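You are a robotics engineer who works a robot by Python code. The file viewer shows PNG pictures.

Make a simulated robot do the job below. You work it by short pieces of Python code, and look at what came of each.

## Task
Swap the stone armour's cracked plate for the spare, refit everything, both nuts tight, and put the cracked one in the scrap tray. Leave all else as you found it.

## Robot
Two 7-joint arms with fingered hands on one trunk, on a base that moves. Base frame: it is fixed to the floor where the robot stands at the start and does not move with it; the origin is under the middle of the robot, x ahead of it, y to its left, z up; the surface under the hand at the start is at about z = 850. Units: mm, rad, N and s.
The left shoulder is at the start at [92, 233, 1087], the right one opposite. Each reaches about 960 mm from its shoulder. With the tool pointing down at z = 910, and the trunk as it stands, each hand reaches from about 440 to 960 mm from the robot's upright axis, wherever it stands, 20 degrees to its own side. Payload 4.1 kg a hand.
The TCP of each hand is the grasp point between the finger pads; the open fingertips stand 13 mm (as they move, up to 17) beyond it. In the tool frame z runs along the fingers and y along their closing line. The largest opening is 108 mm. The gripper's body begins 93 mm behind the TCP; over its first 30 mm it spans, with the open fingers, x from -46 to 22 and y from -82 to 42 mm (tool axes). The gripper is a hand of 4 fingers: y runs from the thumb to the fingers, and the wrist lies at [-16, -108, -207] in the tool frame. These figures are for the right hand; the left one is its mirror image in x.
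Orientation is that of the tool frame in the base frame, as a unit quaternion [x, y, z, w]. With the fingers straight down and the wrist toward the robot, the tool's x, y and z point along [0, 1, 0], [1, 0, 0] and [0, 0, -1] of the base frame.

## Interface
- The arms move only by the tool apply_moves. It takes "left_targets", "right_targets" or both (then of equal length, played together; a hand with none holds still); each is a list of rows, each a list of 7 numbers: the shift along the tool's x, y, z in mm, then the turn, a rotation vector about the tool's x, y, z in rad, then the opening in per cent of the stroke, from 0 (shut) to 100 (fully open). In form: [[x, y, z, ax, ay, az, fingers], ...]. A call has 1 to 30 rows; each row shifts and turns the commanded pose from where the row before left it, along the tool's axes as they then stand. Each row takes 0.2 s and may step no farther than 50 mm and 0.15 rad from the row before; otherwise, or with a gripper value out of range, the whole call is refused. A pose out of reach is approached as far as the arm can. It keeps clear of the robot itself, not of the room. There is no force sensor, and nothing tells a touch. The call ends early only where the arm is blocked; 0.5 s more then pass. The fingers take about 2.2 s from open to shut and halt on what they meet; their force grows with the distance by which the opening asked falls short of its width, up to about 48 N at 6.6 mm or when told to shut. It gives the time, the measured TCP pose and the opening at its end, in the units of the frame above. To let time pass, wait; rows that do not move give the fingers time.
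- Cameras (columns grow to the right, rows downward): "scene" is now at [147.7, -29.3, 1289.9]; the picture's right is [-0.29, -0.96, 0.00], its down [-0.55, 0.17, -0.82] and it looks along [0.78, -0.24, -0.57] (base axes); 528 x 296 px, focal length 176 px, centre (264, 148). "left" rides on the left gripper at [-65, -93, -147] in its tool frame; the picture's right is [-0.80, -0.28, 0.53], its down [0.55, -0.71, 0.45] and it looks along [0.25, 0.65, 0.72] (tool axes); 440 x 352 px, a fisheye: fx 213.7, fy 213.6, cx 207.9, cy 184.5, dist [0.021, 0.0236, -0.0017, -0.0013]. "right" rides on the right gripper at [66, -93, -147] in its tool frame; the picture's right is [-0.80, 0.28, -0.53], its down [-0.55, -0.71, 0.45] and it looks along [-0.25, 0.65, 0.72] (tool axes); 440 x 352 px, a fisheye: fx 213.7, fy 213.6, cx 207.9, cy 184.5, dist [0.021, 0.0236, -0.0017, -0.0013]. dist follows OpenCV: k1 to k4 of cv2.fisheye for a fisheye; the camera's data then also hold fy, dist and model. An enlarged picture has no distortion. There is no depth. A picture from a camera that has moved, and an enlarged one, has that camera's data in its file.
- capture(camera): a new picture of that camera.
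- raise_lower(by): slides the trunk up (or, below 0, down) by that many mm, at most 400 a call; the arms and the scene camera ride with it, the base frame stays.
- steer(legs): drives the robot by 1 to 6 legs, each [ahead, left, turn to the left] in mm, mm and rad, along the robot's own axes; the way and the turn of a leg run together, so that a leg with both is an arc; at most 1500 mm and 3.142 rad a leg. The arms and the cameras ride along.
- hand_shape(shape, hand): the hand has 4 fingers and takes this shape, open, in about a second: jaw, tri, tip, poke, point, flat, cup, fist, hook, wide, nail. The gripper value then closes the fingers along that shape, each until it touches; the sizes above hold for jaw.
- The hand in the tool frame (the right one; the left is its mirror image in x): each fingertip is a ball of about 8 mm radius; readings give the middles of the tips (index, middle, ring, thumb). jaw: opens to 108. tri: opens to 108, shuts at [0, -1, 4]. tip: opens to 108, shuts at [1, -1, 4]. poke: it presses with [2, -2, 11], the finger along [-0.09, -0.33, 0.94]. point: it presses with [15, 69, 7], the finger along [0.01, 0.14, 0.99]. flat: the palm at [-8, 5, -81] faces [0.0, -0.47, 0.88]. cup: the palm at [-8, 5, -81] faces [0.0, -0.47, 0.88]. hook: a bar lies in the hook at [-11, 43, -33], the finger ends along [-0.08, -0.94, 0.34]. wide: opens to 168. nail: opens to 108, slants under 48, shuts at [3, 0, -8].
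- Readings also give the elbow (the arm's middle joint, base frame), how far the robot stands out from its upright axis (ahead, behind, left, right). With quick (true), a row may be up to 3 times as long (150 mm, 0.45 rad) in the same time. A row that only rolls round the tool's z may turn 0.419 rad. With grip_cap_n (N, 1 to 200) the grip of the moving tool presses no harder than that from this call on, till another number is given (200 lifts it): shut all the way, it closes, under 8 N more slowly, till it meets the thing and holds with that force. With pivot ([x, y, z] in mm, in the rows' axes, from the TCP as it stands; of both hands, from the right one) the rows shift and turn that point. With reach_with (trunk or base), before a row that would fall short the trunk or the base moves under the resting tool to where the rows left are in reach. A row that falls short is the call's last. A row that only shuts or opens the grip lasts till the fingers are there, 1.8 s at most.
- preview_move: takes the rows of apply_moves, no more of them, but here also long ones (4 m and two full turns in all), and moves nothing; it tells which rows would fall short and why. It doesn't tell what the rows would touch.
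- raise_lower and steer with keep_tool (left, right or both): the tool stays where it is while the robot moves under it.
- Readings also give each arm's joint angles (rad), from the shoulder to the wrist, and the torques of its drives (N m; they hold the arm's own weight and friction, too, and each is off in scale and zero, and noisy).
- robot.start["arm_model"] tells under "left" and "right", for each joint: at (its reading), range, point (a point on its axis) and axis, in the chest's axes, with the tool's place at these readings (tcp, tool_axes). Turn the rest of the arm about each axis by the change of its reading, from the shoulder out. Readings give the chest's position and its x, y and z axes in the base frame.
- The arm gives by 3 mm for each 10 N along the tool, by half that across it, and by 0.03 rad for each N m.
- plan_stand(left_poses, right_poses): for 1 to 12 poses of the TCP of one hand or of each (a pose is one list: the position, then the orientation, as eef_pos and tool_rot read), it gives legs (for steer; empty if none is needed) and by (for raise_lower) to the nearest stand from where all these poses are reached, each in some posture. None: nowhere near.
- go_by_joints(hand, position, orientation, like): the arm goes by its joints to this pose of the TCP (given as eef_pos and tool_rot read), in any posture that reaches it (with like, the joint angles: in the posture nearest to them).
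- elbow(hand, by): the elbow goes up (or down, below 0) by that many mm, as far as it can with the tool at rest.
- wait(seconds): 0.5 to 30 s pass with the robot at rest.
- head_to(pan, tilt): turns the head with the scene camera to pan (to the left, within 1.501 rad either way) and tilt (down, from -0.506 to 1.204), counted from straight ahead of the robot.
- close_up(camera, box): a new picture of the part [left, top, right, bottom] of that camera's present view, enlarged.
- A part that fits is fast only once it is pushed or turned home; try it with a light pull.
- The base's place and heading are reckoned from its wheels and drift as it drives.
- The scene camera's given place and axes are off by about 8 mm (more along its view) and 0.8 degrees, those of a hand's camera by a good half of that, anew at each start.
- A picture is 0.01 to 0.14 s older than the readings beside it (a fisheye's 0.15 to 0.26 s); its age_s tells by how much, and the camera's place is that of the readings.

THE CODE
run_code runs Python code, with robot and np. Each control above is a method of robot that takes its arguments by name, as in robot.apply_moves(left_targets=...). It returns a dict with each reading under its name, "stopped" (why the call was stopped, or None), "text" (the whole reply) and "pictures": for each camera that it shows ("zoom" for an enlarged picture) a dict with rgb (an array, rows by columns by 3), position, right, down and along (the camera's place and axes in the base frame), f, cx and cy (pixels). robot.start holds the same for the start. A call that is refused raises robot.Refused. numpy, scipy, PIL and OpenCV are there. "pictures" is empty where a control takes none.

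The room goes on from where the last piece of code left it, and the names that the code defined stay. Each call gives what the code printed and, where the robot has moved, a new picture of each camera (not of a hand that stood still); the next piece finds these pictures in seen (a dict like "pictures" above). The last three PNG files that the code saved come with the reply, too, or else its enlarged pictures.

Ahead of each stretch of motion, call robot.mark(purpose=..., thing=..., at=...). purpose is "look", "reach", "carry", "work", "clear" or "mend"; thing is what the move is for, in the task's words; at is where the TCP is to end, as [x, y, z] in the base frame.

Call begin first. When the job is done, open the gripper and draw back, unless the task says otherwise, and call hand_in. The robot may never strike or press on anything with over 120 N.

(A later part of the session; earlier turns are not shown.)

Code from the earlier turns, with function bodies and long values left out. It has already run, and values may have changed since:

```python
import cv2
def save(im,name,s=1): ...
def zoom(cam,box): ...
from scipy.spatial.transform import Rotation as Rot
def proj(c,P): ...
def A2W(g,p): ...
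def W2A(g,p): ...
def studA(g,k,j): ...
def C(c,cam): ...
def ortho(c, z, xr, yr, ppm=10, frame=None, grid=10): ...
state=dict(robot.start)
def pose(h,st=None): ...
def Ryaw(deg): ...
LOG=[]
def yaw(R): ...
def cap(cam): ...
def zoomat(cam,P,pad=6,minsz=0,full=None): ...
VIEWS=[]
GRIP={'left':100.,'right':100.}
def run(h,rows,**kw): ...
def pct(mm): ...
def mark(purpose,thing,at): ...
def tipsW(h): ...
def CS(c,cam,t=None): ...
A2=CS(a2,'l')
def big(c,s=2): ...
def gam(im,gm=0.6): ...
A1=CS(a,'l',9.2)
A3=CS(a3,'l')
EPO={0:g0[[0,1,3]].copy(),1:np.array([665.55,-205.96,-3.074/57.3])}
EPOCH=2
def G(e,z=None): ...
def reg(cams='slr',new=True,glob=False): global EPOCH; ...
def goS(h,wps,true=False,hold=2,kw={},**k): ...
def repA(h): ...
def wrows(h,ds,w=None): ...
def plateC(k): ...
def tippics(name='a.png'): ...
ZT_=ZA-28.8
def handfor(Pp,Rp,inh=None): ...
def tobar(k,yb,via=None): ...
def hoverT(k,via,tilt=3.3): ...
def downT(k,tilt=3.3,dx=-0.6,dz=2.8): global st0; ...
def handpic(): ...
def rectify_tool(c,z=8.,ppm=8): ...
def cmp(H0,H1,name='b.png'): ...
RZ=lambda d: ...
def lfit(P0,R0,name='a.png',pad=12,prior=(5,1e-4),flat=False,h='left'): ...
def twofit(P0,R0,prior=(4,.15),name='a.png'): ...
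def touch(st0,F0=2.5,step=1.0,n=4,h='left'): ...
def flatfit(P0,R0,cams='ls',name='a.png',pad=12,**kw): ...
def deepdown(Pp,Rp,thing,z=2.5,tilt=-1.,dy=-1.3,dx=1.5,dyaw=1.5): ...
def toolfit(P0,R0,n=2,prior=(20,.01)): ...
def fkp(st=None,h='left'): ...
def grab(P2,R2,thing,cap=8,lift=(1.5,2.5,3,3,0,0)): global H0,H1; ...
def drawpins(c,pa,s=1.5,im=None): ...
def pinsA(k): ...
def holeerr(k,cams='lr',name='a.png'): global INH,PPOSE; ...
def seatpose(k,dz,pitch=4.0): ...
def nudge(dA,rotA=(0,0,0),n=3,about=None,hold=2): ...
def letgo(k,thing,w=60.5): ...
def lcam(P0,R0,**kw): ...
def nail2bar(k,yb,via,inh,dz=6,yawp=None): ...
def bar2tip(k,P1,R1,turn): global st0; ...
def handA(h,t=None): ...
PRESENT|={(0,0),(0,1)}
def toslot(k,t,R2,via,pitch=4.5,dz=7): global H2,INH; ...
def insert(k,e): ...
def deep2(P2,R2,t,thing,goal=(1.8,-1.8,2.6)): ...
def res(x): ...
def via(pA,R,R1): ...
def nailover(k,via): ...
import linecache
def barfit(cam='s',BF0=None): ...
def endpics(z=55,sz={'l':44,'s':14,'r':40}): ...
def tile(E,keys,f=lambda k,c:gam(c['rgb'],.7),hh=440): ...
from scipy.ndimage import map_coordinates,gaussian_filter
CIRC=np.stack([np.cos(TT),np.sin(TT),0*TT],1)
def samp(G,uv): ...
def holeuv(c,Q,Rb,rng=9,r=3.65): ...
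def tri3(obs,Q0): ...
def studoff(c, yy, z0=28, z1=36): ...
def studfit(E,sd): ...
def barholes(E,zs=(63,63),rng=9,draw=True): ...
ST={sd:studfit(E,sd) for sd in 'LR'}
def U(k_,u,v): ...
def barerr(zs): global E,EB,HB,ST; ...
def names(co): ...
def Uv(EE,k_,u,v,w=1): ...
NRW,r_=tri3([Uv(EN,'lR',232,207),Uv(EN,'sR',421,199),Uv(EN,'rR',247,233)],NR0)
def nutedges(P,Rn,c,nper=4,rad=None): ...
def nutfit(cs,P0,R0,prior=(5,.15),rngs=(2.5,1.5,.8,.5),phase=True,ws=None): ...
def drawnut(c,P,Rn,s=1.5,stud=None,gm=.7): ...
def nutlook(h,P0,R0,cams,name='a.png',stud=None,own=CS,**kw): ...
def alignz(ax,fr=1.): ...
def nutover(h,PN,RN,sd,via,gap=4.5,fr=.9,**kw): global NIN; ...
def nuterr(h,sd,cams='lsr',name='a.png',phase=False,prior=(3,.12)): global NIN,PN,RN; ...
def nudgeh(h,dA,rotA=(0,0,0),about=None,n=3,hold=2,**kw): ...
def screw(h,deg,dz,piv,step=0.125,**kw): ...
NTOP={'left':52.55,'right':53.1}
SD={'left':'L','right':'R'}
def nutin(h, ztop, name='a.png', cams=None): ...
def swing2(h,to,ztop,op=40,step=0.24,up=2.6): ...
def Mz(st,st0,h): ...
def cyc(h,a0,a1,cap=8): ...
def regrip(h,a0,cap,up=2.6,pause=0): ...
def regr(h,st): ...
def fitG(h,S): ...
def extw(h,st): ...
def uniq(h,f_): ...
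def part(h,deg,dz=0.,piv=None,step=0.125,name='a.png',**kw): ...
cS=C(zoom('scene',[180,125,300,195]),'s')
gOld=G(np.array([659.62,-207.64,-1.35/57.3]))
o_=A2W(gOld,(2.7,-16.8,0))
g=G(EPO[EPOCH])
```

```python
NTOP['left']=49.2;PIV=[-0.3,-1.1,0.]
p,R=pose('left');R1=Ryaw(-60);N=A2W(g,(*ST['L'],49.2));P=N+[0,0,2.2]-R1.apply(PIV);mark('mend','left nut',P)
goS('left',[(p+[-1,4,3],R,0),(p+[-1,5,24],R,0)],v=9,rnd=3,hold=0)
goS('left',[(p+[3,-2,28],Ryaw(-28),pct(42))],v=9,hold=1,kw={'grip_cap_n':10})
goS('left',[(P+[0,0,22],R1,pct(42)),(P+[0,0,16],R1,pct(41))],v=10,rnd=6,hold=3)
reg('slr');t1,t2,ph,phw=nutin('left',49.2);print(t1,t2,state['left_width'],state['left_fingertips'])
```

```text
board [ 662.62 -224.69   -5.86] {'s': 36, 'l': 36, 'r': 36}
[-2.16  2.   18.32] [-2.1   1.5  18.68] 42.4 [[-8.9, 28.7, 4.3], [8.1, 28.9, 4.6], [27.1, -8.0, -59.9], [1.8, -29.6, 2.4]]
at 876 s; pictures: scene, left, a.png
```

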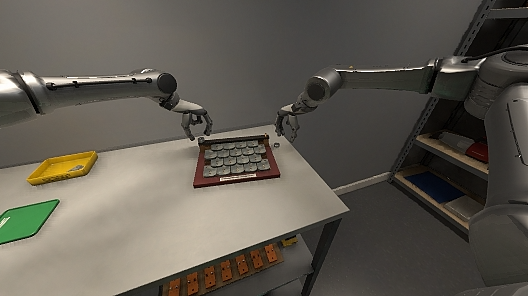

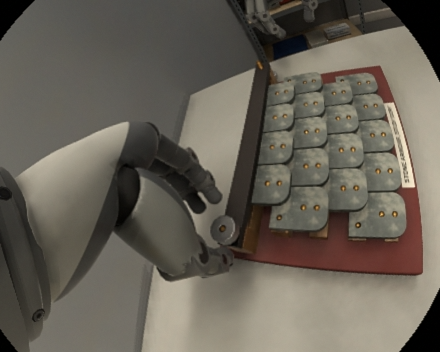

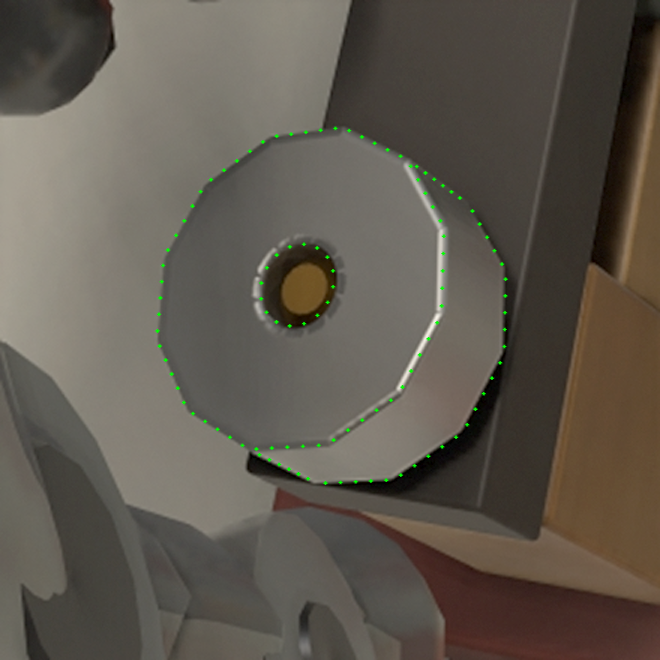

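```python
w=pct(38);mark('mend','left nut',P)
run('left',[[-1.1,1.1,3,0,0,0,w],[-0.9,1.0,5,0,0,0,w],[-0.2,0.2,4.3,0,0,0,w],[0,0,2.4,0,0,0,w],[0,0,1.1,0,0,0,w],[0,0,0,0,0,0,w],[0,0,0,0,0,0,w]])
reg('slr');t1,t2,ph,phw=nutin('left',49.2,None);print(t1,t2,extw('left',state))
e=(t1+t2)/2-np.array([0.6,-1.1,2.2])
if np.abs(e).max()<4:
    run('left',[[float(e[0]*.7),float(e[1]*.7),float(e[2]*.6),0,0,0,pct(33)],[0,0,0,0,0,0,0]]+[[0,0,0,0,0,0,0]]*6,grip_cap_n=12)
    reg('slr');t1,t2,ph,phw=nutin('left',49.2,None);print('gripped',t1,t2,state['left_width'],extw('left',state))
    g00=G(EPO[0]);dN=A2W(g00,(*ST['L'],49.2))-A2W(g,(*ST['L'],49.2));print('pull',dN);mark('mend','stone armour',pose('left')[0]+dN)
    gB=g.copy();run('left',wrows('left',[dN*q for q in (.03,.06,.09,.1,.1,.07,.05,0,0)]))
    o_=gB[:2]+dN[:2]*.35;EPO[EPOCH]=np.array([o_[0],o_[1],gB[3]+np.radians(1.4)]);g=G(EPO[EPOCH])
    cS=C(zoom('scene',[180,125,300,195]),'s');save(gam(ortho(cS,0,(-60,60),(-160,160),ppm=4,frame=g,grid=10),.7),'b.png');save(gam(big(cap('l'),2),.7),'a.png');print(state['left_width'],extw('left',state))
```

```text
board [ 661.92 -223.91   -5.77] {'s': 36, 'l': 36, 'r': 36}
[-0.34 -2.35  2.64] [-0.58 -3.2   2.3 ] (array([-0.05,  0.11,  0.26, -0.01, -0.06,  0.09]), np.float64(0.09))
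board [ 662.2  -224.09   -5.78] {'s': 36, 'l': 36, 'r': 36}
gripped [2.53 1.74 2.92] [1.76 0.38 1.79] 18.4 (array([ 0.34,  0.04,  1.21,  0.01, -0.01,  0.06]), np.float64(0.09))
pull [-1.74 23.34  0.  ]
12.6 (array([ 0.18,  5.08,  0.01, -0.02,  0.01, -0.01]), np.float64(0.09))
at 883 s; pictures: scene, left, b.png, a.png
```

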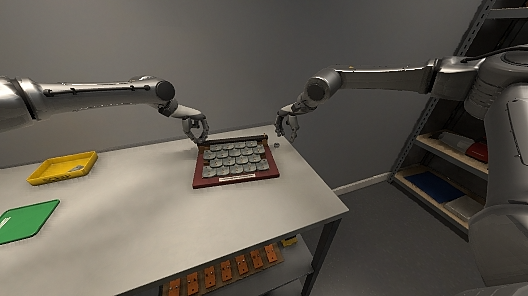

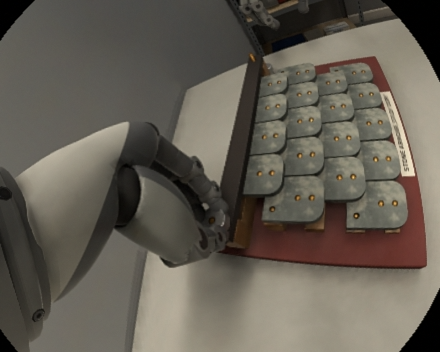

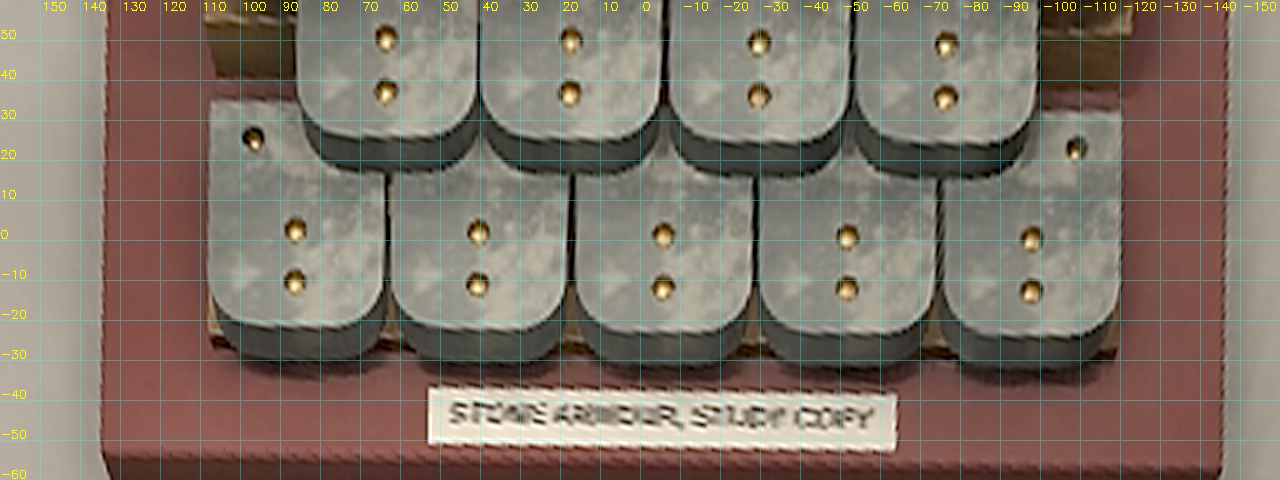

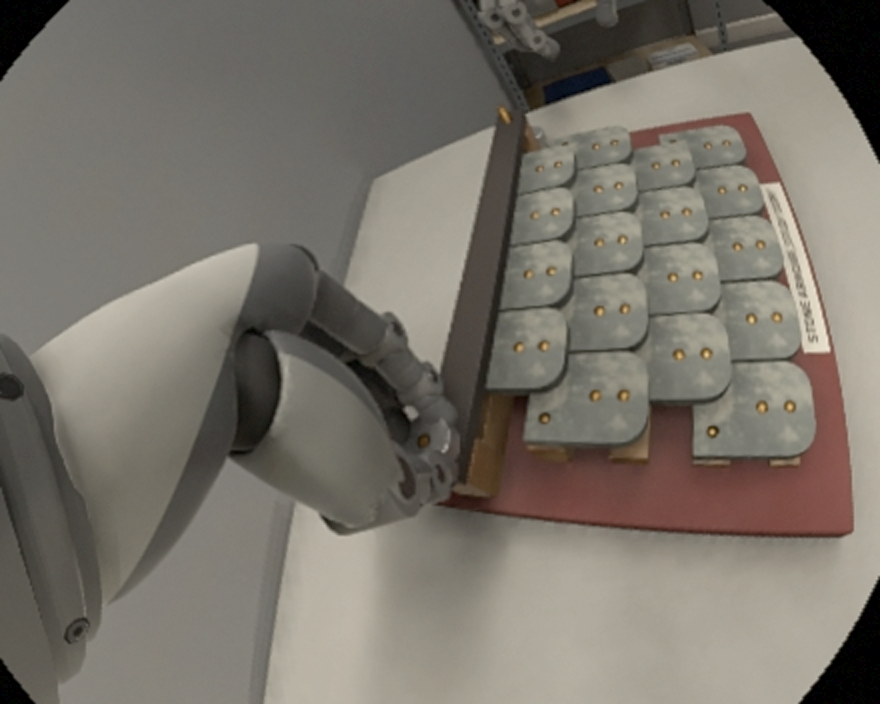

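```python
def relock():
    # coarse search of the board's pose from the gold rivets in the scene picture
    global g
    c=C(zoom('scene',[175,120,305,198]),'s');I=c['rgb'].astype(float);Gd=gaussian_filter(np.clip((I[...,0]-I[...,2])/255,0,1),1.2);Gd=Gd-gaussian_filter(Gd,6)
    PA=np.array([studA(g,k_,j) for k_ in sorted(PRESENT) for j in (0,1)]);best=(-9,None)
    for a in np.radians(np.arange(-6,6.1,.5)):
        gg=G(np.array([g[0],g[1],g[3]+a]));W_=A2W(gg,PA);D=np.array([[x,y,0] for x in np.arange(-18,18.1,1.5) for y in np.arange(-21,21.1,1.5)])
        s=samp(Gd,proj(c,(W_[None]+D[:,None]).reshape(-1,3))).reshape(len(D),-1).mean(1);i=s.argmax()
        if s[i]>best[0]:best=(s[i],np.array([g[0]+D[i,0],g[1]+D[i,1],g[3]+a]))
    EPO[EPOCH]=best[1];g=G(best[1])
_reg0=reg
def reg2(cams='slr'):
    global EPOCH
    EPO[EPOCH+1]=EPO[EPOCH].copy();EPOCH+=1;relock();return _reg0(cams,new=False)
reg2();t1,t2,ph,phw=nutin('left',49.2);print(t1,t2,ph,(phw-np.degrees(g[3]))%30,state['left_fingertips'])
c1=zoomat('s',[A2W(g,(*ST['L'],46))],minsz=22);save(gam(big(c1,2),.7),'b.png')
```

```text
board [ 662.37 -220.88   -5.06] {'s': 36, 'l': 36, 'r': 36}
[-2.06  1.99  1.93] [-2.33  1.49  1.73] 12.65743138928878 22.423237184645796 [[-9.9, 14.3, 4.3], [9.0, 14.6, 4.3], [27.8, -4.6, -71.3], [-1.1, -10.9, 2.5]]
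at 883 s; pictures: a.png, b.png
```

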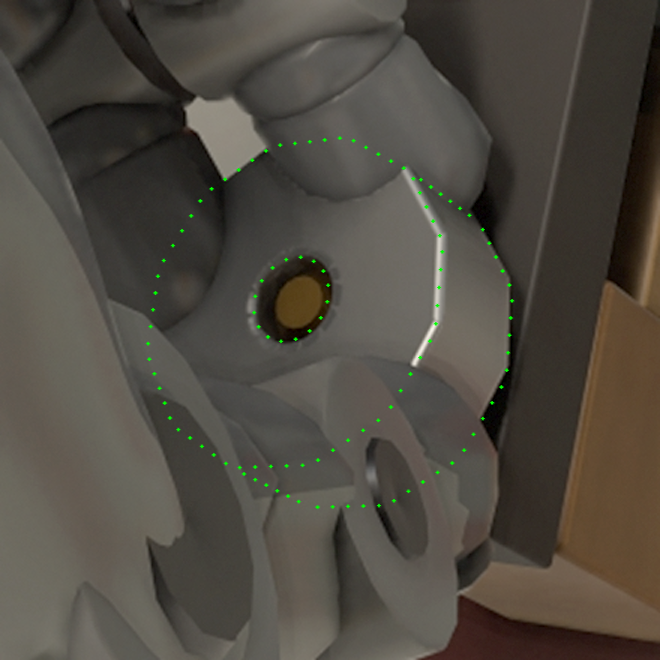

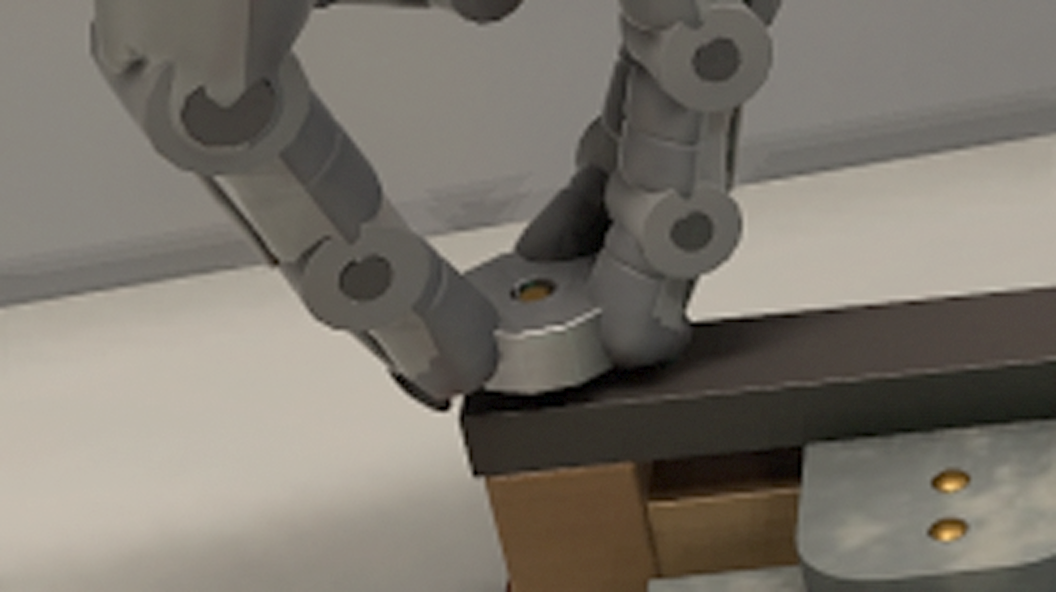

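```python
dN=A2W(g00,(*ST['L'],49.2))-A2W(g,(*ST['L'],49.2));print(dN);dN=dN*0.85;mark('mend','stone armour',pose('left')[0]+dN)
run('left',wrows('left',[dN*q for q in (.06,.12,.17,.18,.18,.15,.09,.05,0,0)]),grip_cap_n=8)
reg2();t1,t2,ph,phw=nutin('left',49.2);print(t1,t2,ph,(phw-np.degrees(g[3]))%30,state['left_fingertips'],state['left_width'],extw('left',state))
c1=zoomat('s',[A2W(g,(*ST['L'],46))],minsz=22);save(gam(big(c1,2),.7),'b.png')
```

```text
[-0.49 18.26 -0.  ]
board [ 664.82 -214.3    -3.44] {'s': 36, 'l': 36, 'r': 36}
[-0.78  3.81  2.72] [-1.04  4.71  3.28] 11.371392613400237 22.090318601018158 [[-11.0, 15.1, 5.5], [9.2, 13.8, 3.7], [27.8, -4.6, -71.3], [-1.1, -10.9, 2.5]] 13.3 (array([ 0.84,  7.26,  0.97,  0.02, -0.  ,  0.  ]), np.float64(0.09))
at 885 s; pictures: scene, left, a.png, b.png
```

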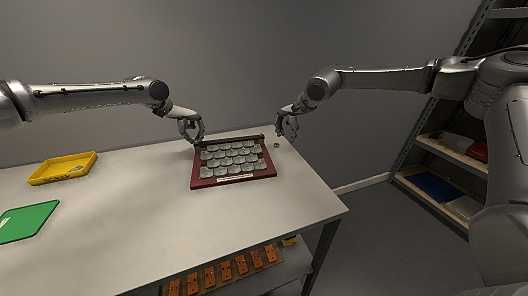

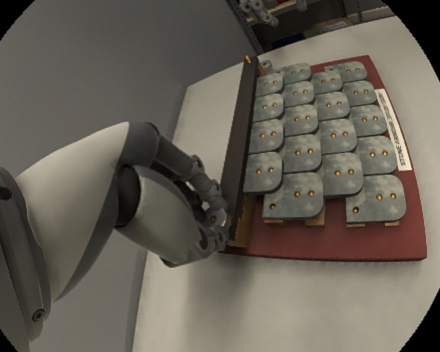

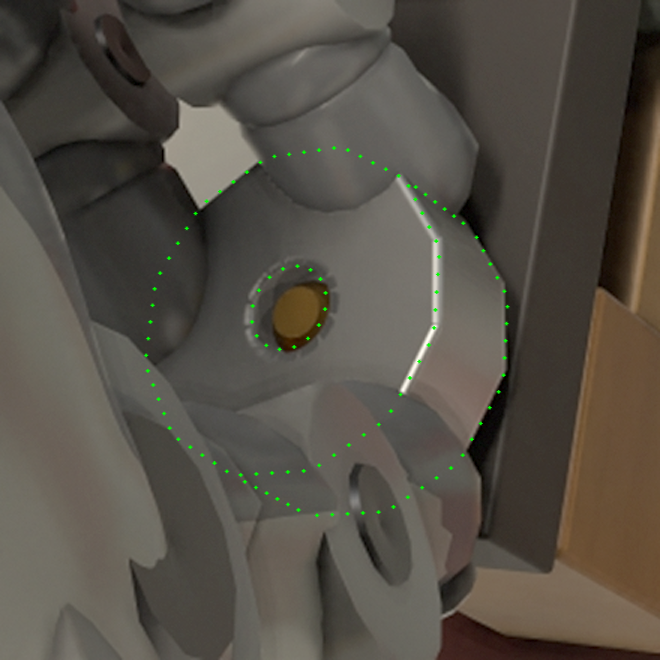

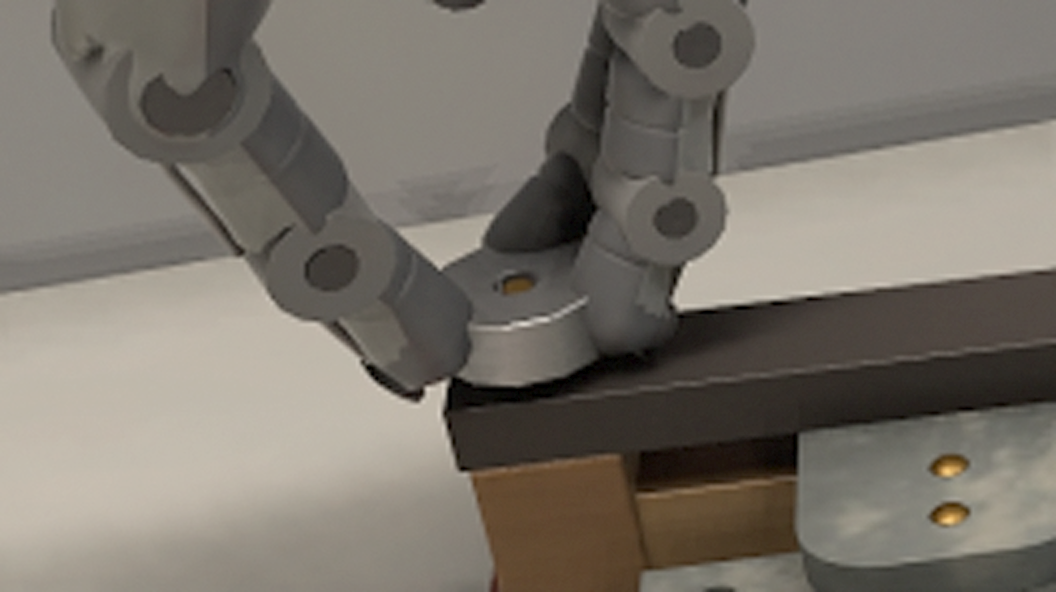

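```python
mark('clear','left nut',pose('left')[0]);run('left',[[0,0,0,0,0,0,pct(42)],[0,0,0,0,0,0,pct(42)]])
import os
print(os.getcwd());fs=sorted(os.listdir('.'));print(len(fs),fs[:30])
reg2();t1,t2,ph,phw=nutin('left',49.2);print(t1,t2,ph,(phw-np.degrees(g[3]))%30)
def ispic(v):return isinstance(v,dict) and 'rgb' in v
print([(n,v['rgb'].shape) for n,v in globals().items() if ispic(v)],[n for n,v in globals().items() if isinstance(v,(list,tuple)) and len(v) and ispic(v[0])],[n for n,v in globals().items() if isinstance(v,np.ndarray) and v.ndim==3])
```

```text
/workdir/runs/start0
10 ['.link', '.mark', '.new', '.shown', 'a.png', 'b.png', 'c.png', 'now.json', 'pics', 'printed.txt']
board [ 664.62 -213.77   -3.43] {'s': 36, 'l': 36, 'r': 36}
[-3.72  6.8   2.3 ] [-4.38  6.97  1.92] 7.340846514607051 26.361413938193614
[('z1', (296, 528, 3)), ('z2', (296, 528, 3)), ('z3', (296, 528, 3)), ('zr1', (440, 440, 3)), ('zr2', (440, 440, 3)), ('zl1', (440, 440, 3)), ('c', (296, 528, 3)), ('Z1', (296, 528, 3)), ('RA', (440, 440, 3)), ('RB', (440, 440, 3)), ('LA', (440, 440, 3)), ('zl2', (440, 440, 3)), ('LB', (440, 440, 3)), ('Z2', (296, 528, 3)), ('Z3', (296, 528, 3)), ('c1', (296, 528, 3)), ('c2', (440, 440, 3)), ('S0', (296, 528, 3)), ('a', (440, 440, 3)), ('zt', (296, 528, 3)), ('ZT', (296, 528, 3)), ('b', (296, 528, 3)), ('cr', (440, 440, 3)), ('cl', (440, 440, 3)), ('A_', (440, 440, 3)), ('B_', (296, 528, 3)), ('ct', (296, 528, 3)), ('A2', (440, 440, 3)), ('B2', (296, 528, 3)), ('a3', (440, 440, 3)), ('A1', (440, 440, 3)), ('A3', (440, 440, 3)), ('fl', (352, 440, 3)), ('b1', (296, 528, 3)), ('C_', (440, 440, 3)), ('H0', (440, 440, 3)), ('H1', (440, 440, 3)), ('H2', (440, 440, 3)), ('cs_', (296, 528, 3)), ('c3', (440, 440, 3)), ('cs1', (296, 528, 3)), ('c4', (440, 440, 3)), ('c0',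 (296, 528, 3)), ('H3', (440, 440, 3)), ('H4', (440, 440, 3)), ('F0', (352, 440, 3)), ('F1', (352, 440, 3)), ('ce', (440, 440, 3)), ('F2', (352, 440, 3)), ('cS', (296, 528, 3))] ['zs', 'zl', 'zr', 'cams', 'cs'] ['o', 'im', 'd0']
at 887 s; pictures: scene, left, a.png
```

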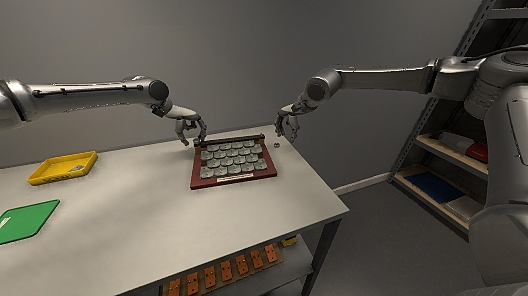

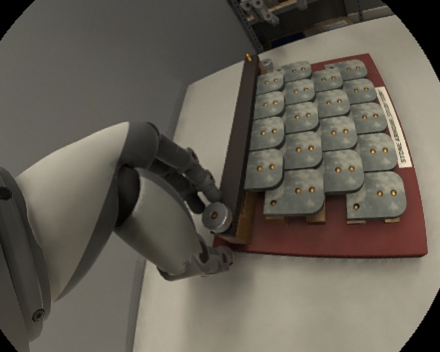

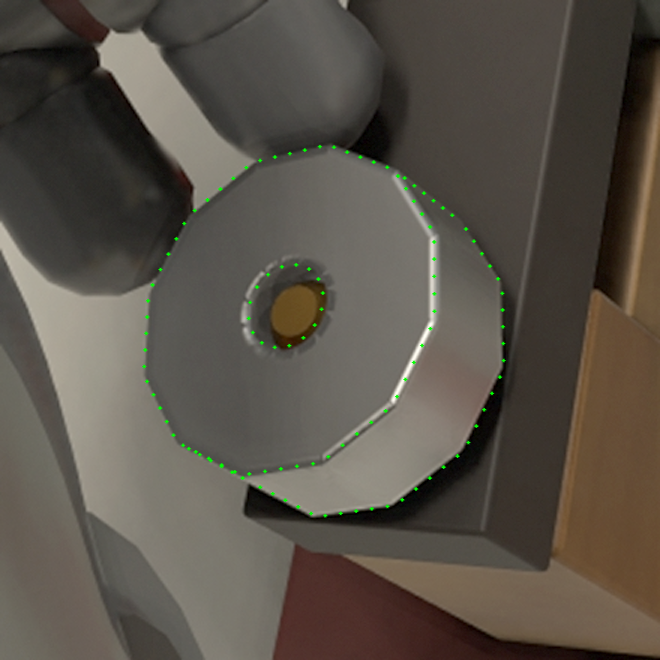

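```python
nm=['zr1','zr2','zl1','RA','RB','LA','zl2','LB','A_','A1','A2','A3','a3','cr','cl']
ims=[]
for n_ in nm:
    im=gam(cv2.resize(globals()[n_]['rgb'],(300,300)),.7).copy();cv2.putText(im,n_,(4,18),0,.7,(255,255,0),2);ims.append(im)
save(np.vstack([np.hstack(ims[i:i+5]) for i in (0,5,10)]),'a.png')
```

```text
at 887 s; pictures: a.png
```

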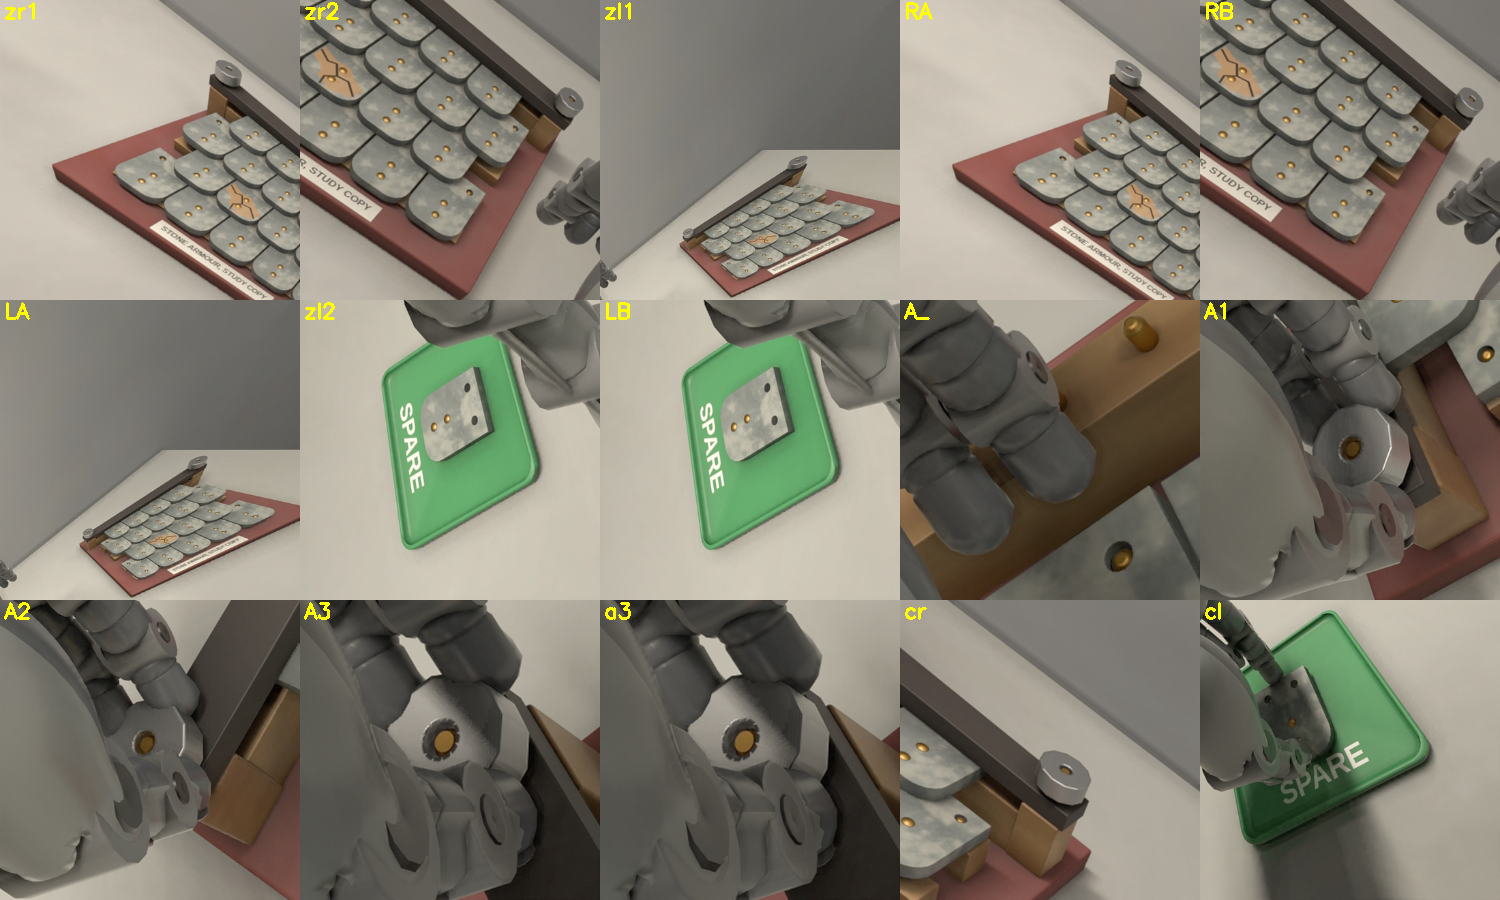

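```python
def boredepth(c,N,R0=None,ret=False,fit=True):
    # depth of the stud's flat tip below the nut's top, from one picture
    P,Rn=(nutfit([c],N,Rot.identity(),prior=(4,.005),rngs=(3,1.8,1,.5))[:2] if fit else (N,Rot.identity()))
    d=P-c['position'];P=c['position']+d*(N[2]-c['position'][2])/d[2];a=np.arctan2(d[1],d[0]);tn=np.hypot(d[0],d[1])/abs(d[2])
    fr=np.r_[P,a];im=ortho(c,0,(-7,7),(-7,7),ppm=36,frame=fr,grid=0);I=gaussian_filter(im.astype(float),(2,2,0))
    gold=(I[...,0]-I[...,2]);YY,XX=np.mgrid[:im.shape[0],:im.shape[1]]
    def ring(Gm,r,x0,rng,sign,ab=False):
        def sc(x):
            u=np.stack([252-(x[1]+CIRC[:,1]*(r+.18))*36,252-(x[0]+CIRC[:,0]*(r+.18))*36],1);v=np.stack([252-(x[1]+CIRC[:,1]*(r-.18))*36,252-(x[0]+CIRC[:,0]*(r-.18))*36],1)
            dd=samp(Gm,u)-samp(Gm,v);return np.sqrt(np.abs(dd)).mean() if ab else (sign*dd).mean()
        return max(((sc((x,y)),x,y) for x in np.arange(x0[0]-rng,x0[0]+rng,.04) for y in np.arange(x0[1]-rng*.6,x0[1]+rng*.6,.06)))
    s=max((ring(gold,r,(-.8,0),1.4,-1)+(r,) for r in (1.7,1.8,1.9)));b=max((ring(I.mean(2),r,(0,0),.7,1,True)+(r,) for r in (3.3,3.4,3.5)))
    im=gam(im,.6).copy()
    for q,col in ((s,(255,0,255)),(b,(0,255,0))):
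        for w_ in CIRC[::2]:cv2.circle(im,(int(252-(q[2]+w_[1]*q[3])*36),int(252-(q[1]+w_[0]*q[3])*36)),1,col,-1)
    print('stud',np.round(s[1:],2),'bore',np.round(b[1:],2),'tan %.2f'%tn,'depth %.2f'%((b[1]-s[1])/tn),'by outline %.2f'%(-s[1]/tn),'phase %.1f'%(Rn.as_euler('zyx',degrees=True)[0]%30));return im
g1_=G(EPO[1]);ims=[boredepth(A1,A2W(G(EPO[0]),(139.2,127,49.2))),boredepth(A2,A2W(g1_,(139.2,127,49.3))),boredepth(A3,A2W(G(EPO[2]),(139.2,127,49.6)))]
Nn=A2W(g,(*ST['L'],49.2));cN=CS(zoomat('l',[Nn],minsz=64),'l');ims.append(boredepth(cN,Nn))
save(np.vstack([np.hstack(ims[:2]),np.hstack(ims[2:])]),'a.png')
```

```text
stud [-0.92 -0.    1.9 ] bore [-0.06  0.12  3.4 ] tan 0.76 depth 1.13 by outline 1.21 phase 25.4
stud [-0.64  0.36  1.9 ] bore [0.34 0.3  3.4 ] tan 0.77 depth 1.27 by outline 0.83 phase 13.5
stud [-0.84  0.42  1.9 ] bore [0.66 0.3  3.4 ] tan 0.76 depth 1.98 by outline 1.11 phase 8.9
stud [-0.88 -0.    1.9 ] bore [-0.06 -0.12  3.5 ] tan 0.77 depth 1.06 by outline 1.14 phase 22.8
at 887 s; pictures: a.png
```

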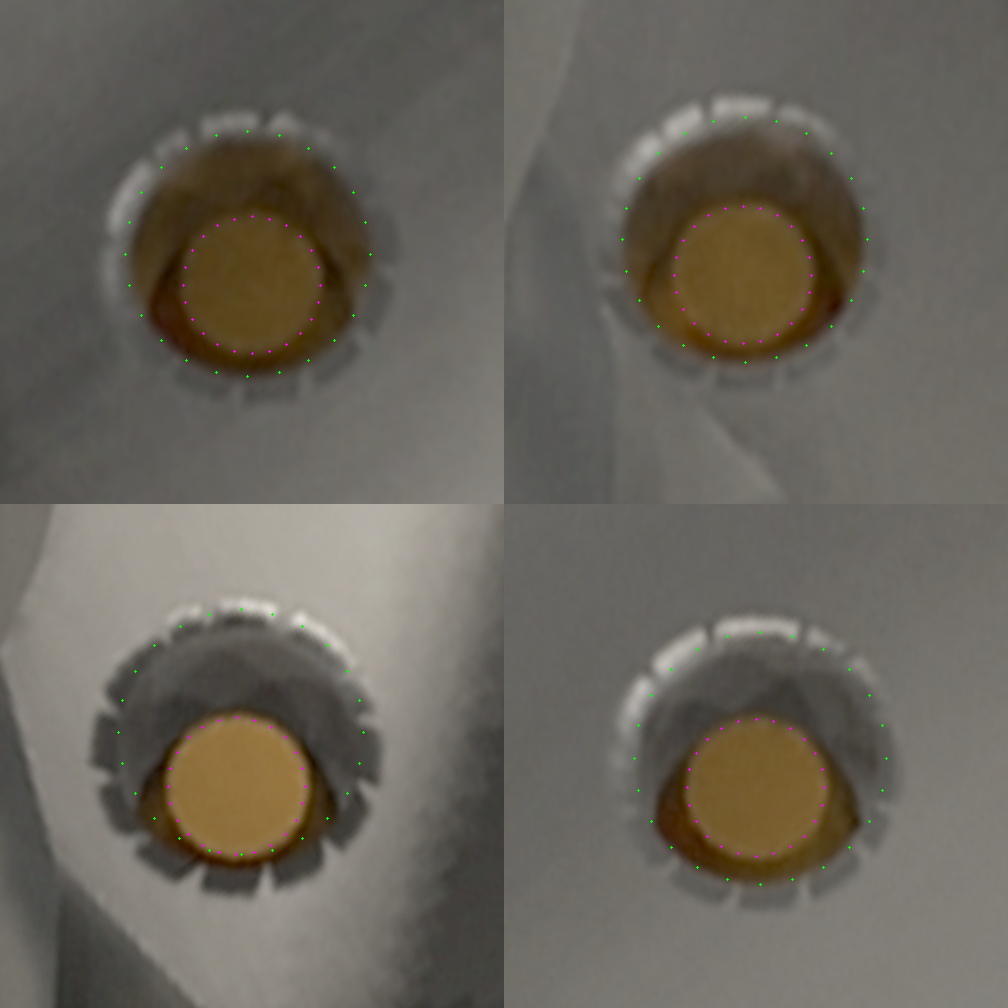

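```python
def phase(h):
    N=A2W(g,(*ST[SD[h]],NTOP[h]));out=[]
    for ms in (56,64):
        c=CS(zoomat(h[0],[N],minsz=ms),h[0]);P,Rn,sc,n=nutfit([c],N,Rot.identity(),prior=(2.5,.005),rngs=(3,1.8,1,.5));out.append((Rn.as_euler('zyx',degrees=True)[0]-np.degrees(g[3]))%30)
    return np.round(out,1)
print('before',phase('left'))
e=(t1+t2)/2-np.array([0.3,-0.6,2.6]);w=pct(38);mark('work','left nut',pose('left')[0]+pose('left')[1].apply(e))
run('left',[[*map(float,e*q),0,0,0,w] for q in (.35,.35,.2,0,0)]);reg('slr');t1,t2,ph,phw=nutin('left',49.2,None);print(t1,t2)
e=(t1+t2)/2-np.array([0.3,-0.6,2.6]);e=e*(np.abs(e)>1)
run('left',[[*map(float,e*.6),0,0,0,pct(33)],[0,0,0,0,0,0,0]]+[[0,0,0,0,0,0,0]]*6,grip_cap_n=16);reg('slr');t1,t2,ph,phw=nutin('left',49.2,'b.png');print('gripped',t1,t2,ph,(phw-np.degrees(g[3]))%30,state['left_width'],extw('left',state))
if state['left_width']>14 and np.abs(t1[:2]).max()<4:
    ph,W=part('left',14,0,piv=[float(t1[0]),float(t1[1]),0],step=0.08)
```

```text
before [26.3 26.2]
board [ 664.71 -214.01   -3.4 ] {'s': 36, 'l': 36, 'r': 36}
[0.62 0.86 1.93] [0.31 1.54 2.28]
board [ 664.7  -213.98   -3.4 ] {'s': 36, 'l': 36, 'r': 36}
gripped [0.41 0.18 1.63] [0.25 0.87 2.04] 7.1178016190529485 26.55550706484799 16.5 (array([-0.12, -0.35,  1.29, -0.01, -0.02,  0.  ]), np.float64(0.09))
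board [ 664.58 -214.01   -3.43] {'s': 36, 'l': 36, 'r': 36}
  hand -59.7->-73.4  nut phase in hand 27.6, on board 22.4 tool [-1.9  1.1  2.2] w 16.2 F [-1.67 -1.38 -0.27] Mz -0.2 None
at 892 s; pictures: scene, left, b.png, a.png
```

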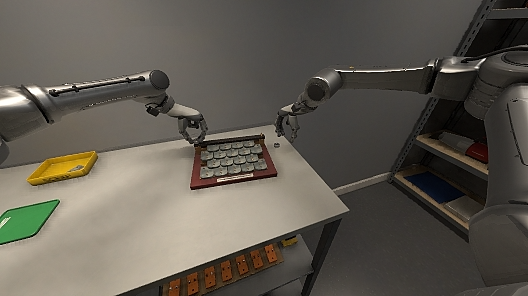

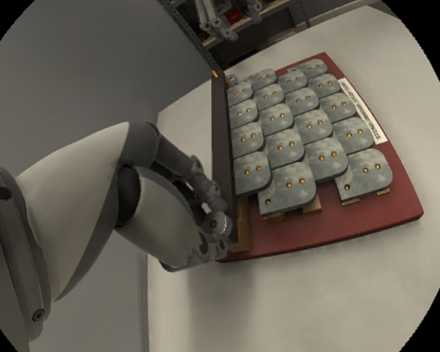

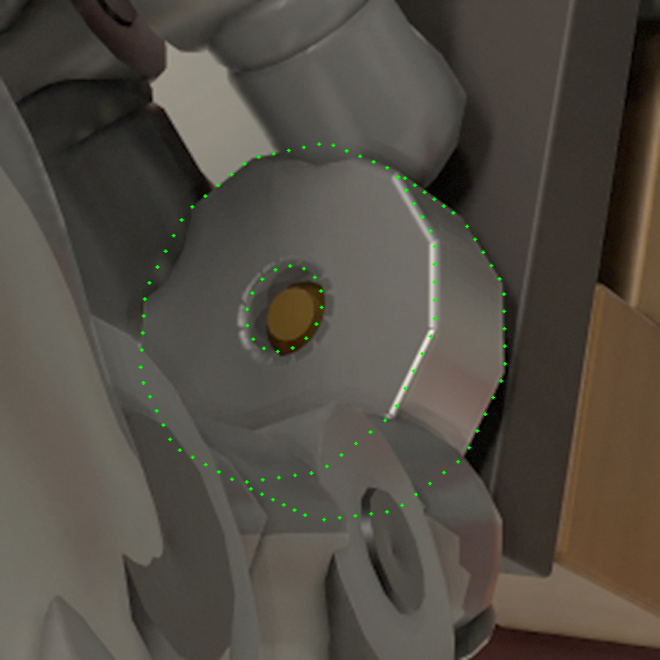

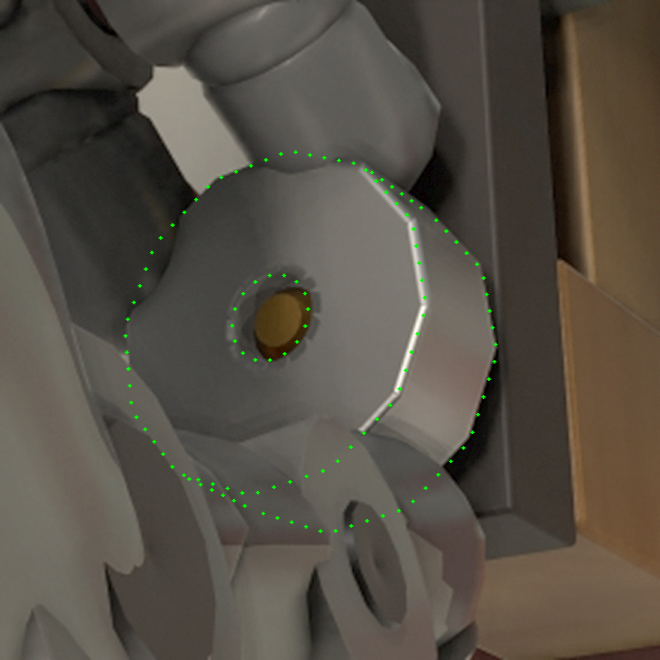

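```python
ph,W=part('left',14,0,piv=[-1.0,0.5,0],step=0.08);print(state['left_fingertips'])
```

```text
board [ 663.94 -214.02   -3.31] {'s': 36, 'l': 36, 'r': 36}
  hand -73.4->-88.2  nut phase in hand 15.7, on board 19.4 tool [-3.3 -1.   2.2] w 16.7 F [-5.65 -1.05  0.85] Mz -0.11 None
[[-9.0, 15.5, 5.3], [9.8, 12.2, 3.7], [27.3, -4.6, -70.7], [-0.1, -17.8, 2.9]]
at 894 s; pictures: scene, left, a.png
```

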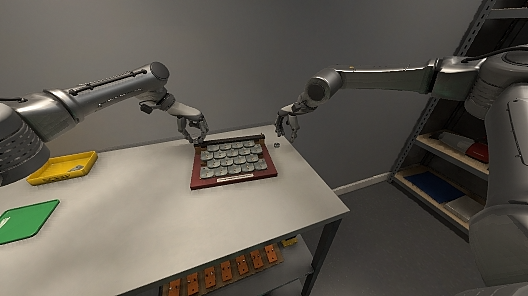

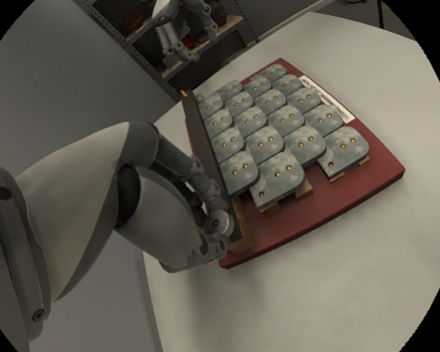

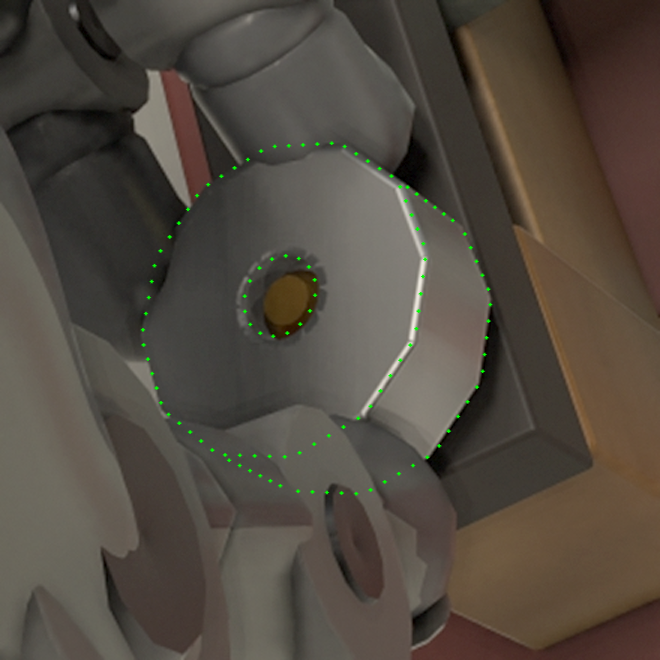

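```python
mark('clear','left nut',pose('left')[0]);run('left',[[0,0,0,0,0,0,pct(42)],[0,0,0,0,0,0,pct(42)],[0,0,0,0,0,0,pct(42)]]);reg2();print('after',phase('left'))
Nn=A2W(g,(*ST['L'],49.2));cN=CS(zoomat('l',[Nn],minsz=64),'l');save(np.hstack([ims[0],boredepth(cN,Nn)]),'a.png')
fitG('left',uniq('left',lambda s:s['left_width']>30));fitG('right',uniq('right',lambda s:s['right_width']>30))
for s in LOG[-8:]:print(s['time'],'yaw %.0f'%yaw(pose('left',s)[1]),s['left_width'],*extw('left',s))
```

```text
board [ 664.1  -214.28   -3.33] {'s': 36, 'l': 36, 'r': 36}
after [19.3 19.3]
stud [-0.88 -0.06  1.9 ] bore [-0.06 -0.06  3.5 ] tan 0.75 depth 1.09 by outline 1.17 phase 15.9
left 278 sd [0.49 0.52 0.24 0.25 0.08 0.07 0.04]
right 249 sd [0.36 0.41 0.19 0.29 0.05 0.04 0.04]
882.6 yaw -60 12.6 [ 0.29  5.04 -0.16 -0.02  0.02 -0.01] 0.09
885.1 yaw -60 13.3 [ 0.95  7.23  0.81  0.02  0.01 -0.  ] 0.09
886.8 yaw -60 42.0 [-0.11 -0.07  0.19 -0.01  0.   -0.01] 0.09
887.9 yaw -60 39.3 [ 0.06 -0.35 -0.24 -0.01 -0.03  0.06] 0.09
891.0 yaw -60 16.5 [-0.02 -0.38  1.12 -0.01 -0.01  0.  ] 0.09
892.5 yaw -73 16.2 [-1.62 -1.41 -0.41  0.06 -0.02 -0.21] 0.08
894.0 yaw -88 16.7 [-5.63 -1.07  0.7  -0.01  0.02 -0.11] 0.08
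895.7 yaw -88 41.9 [-0.07  0.02  0.38 -0.03  0.   -0.01] 0.08
at 896 s; pictures: scene, left, a.png
```

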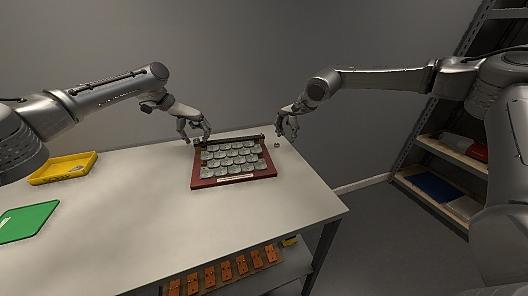

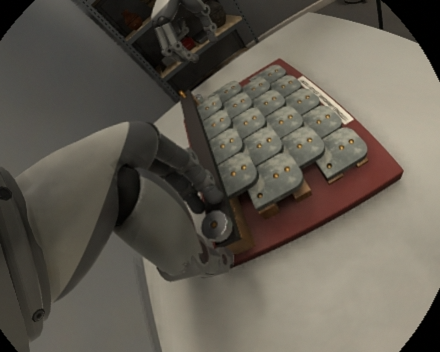

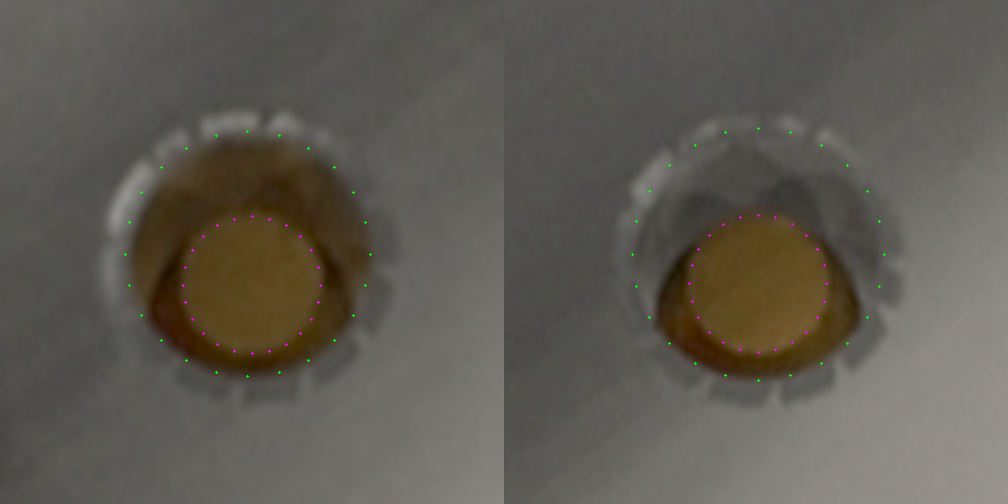

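```python
print(W2A(g,NRW),GRIP,state['right_width'])
R1=Ryaw(18);PIVR=[0.,-1.1,0.];Pn=np.r_[NRW[:2],ZT_+16.2]-R1.apply(PIVR);mark('reach','right nut',Pn)
goS('right',[(Pn+[-8,0,52],R1,pct(42)),(Pn+[0,0,19],R1,pct(42))],v=20,rnd=25,hold=3)
reg('slr');repA('right');print(state['right_fingertips'],state['right_width'])
PN,RN=nutlook('right',NRW,Rot.identity(),'rs',prior=(2,.01))
a=zoomat('r',[NRW],minsz=110);save(gam(big(a),.8),'b.png')
```

```text
[ 137.33 -194.53  -16.38] {'left': 38.88888888888889, 'right': 38.88888888888889} 42.1
board [ 663.79 -214.41   -3.34] {'s': 36, 'l': 36, 'r': 22}
true A [ 139.72 -194.5     5.05] yaw rel 21.49 tilt [ 0.22 -0.16] | read A [ 139.73 -193.79    5.73] w 42.1 tau [24.65, 6.27, 9.93, -2.75, 0.76, -0.71, 0.09]
[[10.1, 28.7, 4.0], [-8.1, 29.2, 4.0], [-27.0, -8.8, -60.5], [-2.3, -29.8, 3.2]] 42.1
nut [ 790.96 -418.27  860.28] A [ 138.82 -196.11  -17.09] tiltA [1.  0.1] phase 12.2 tool [-1.09 -1.49 22.14] score 30/161
at 898 s; pictures: scene, right, a.png, b.png
```

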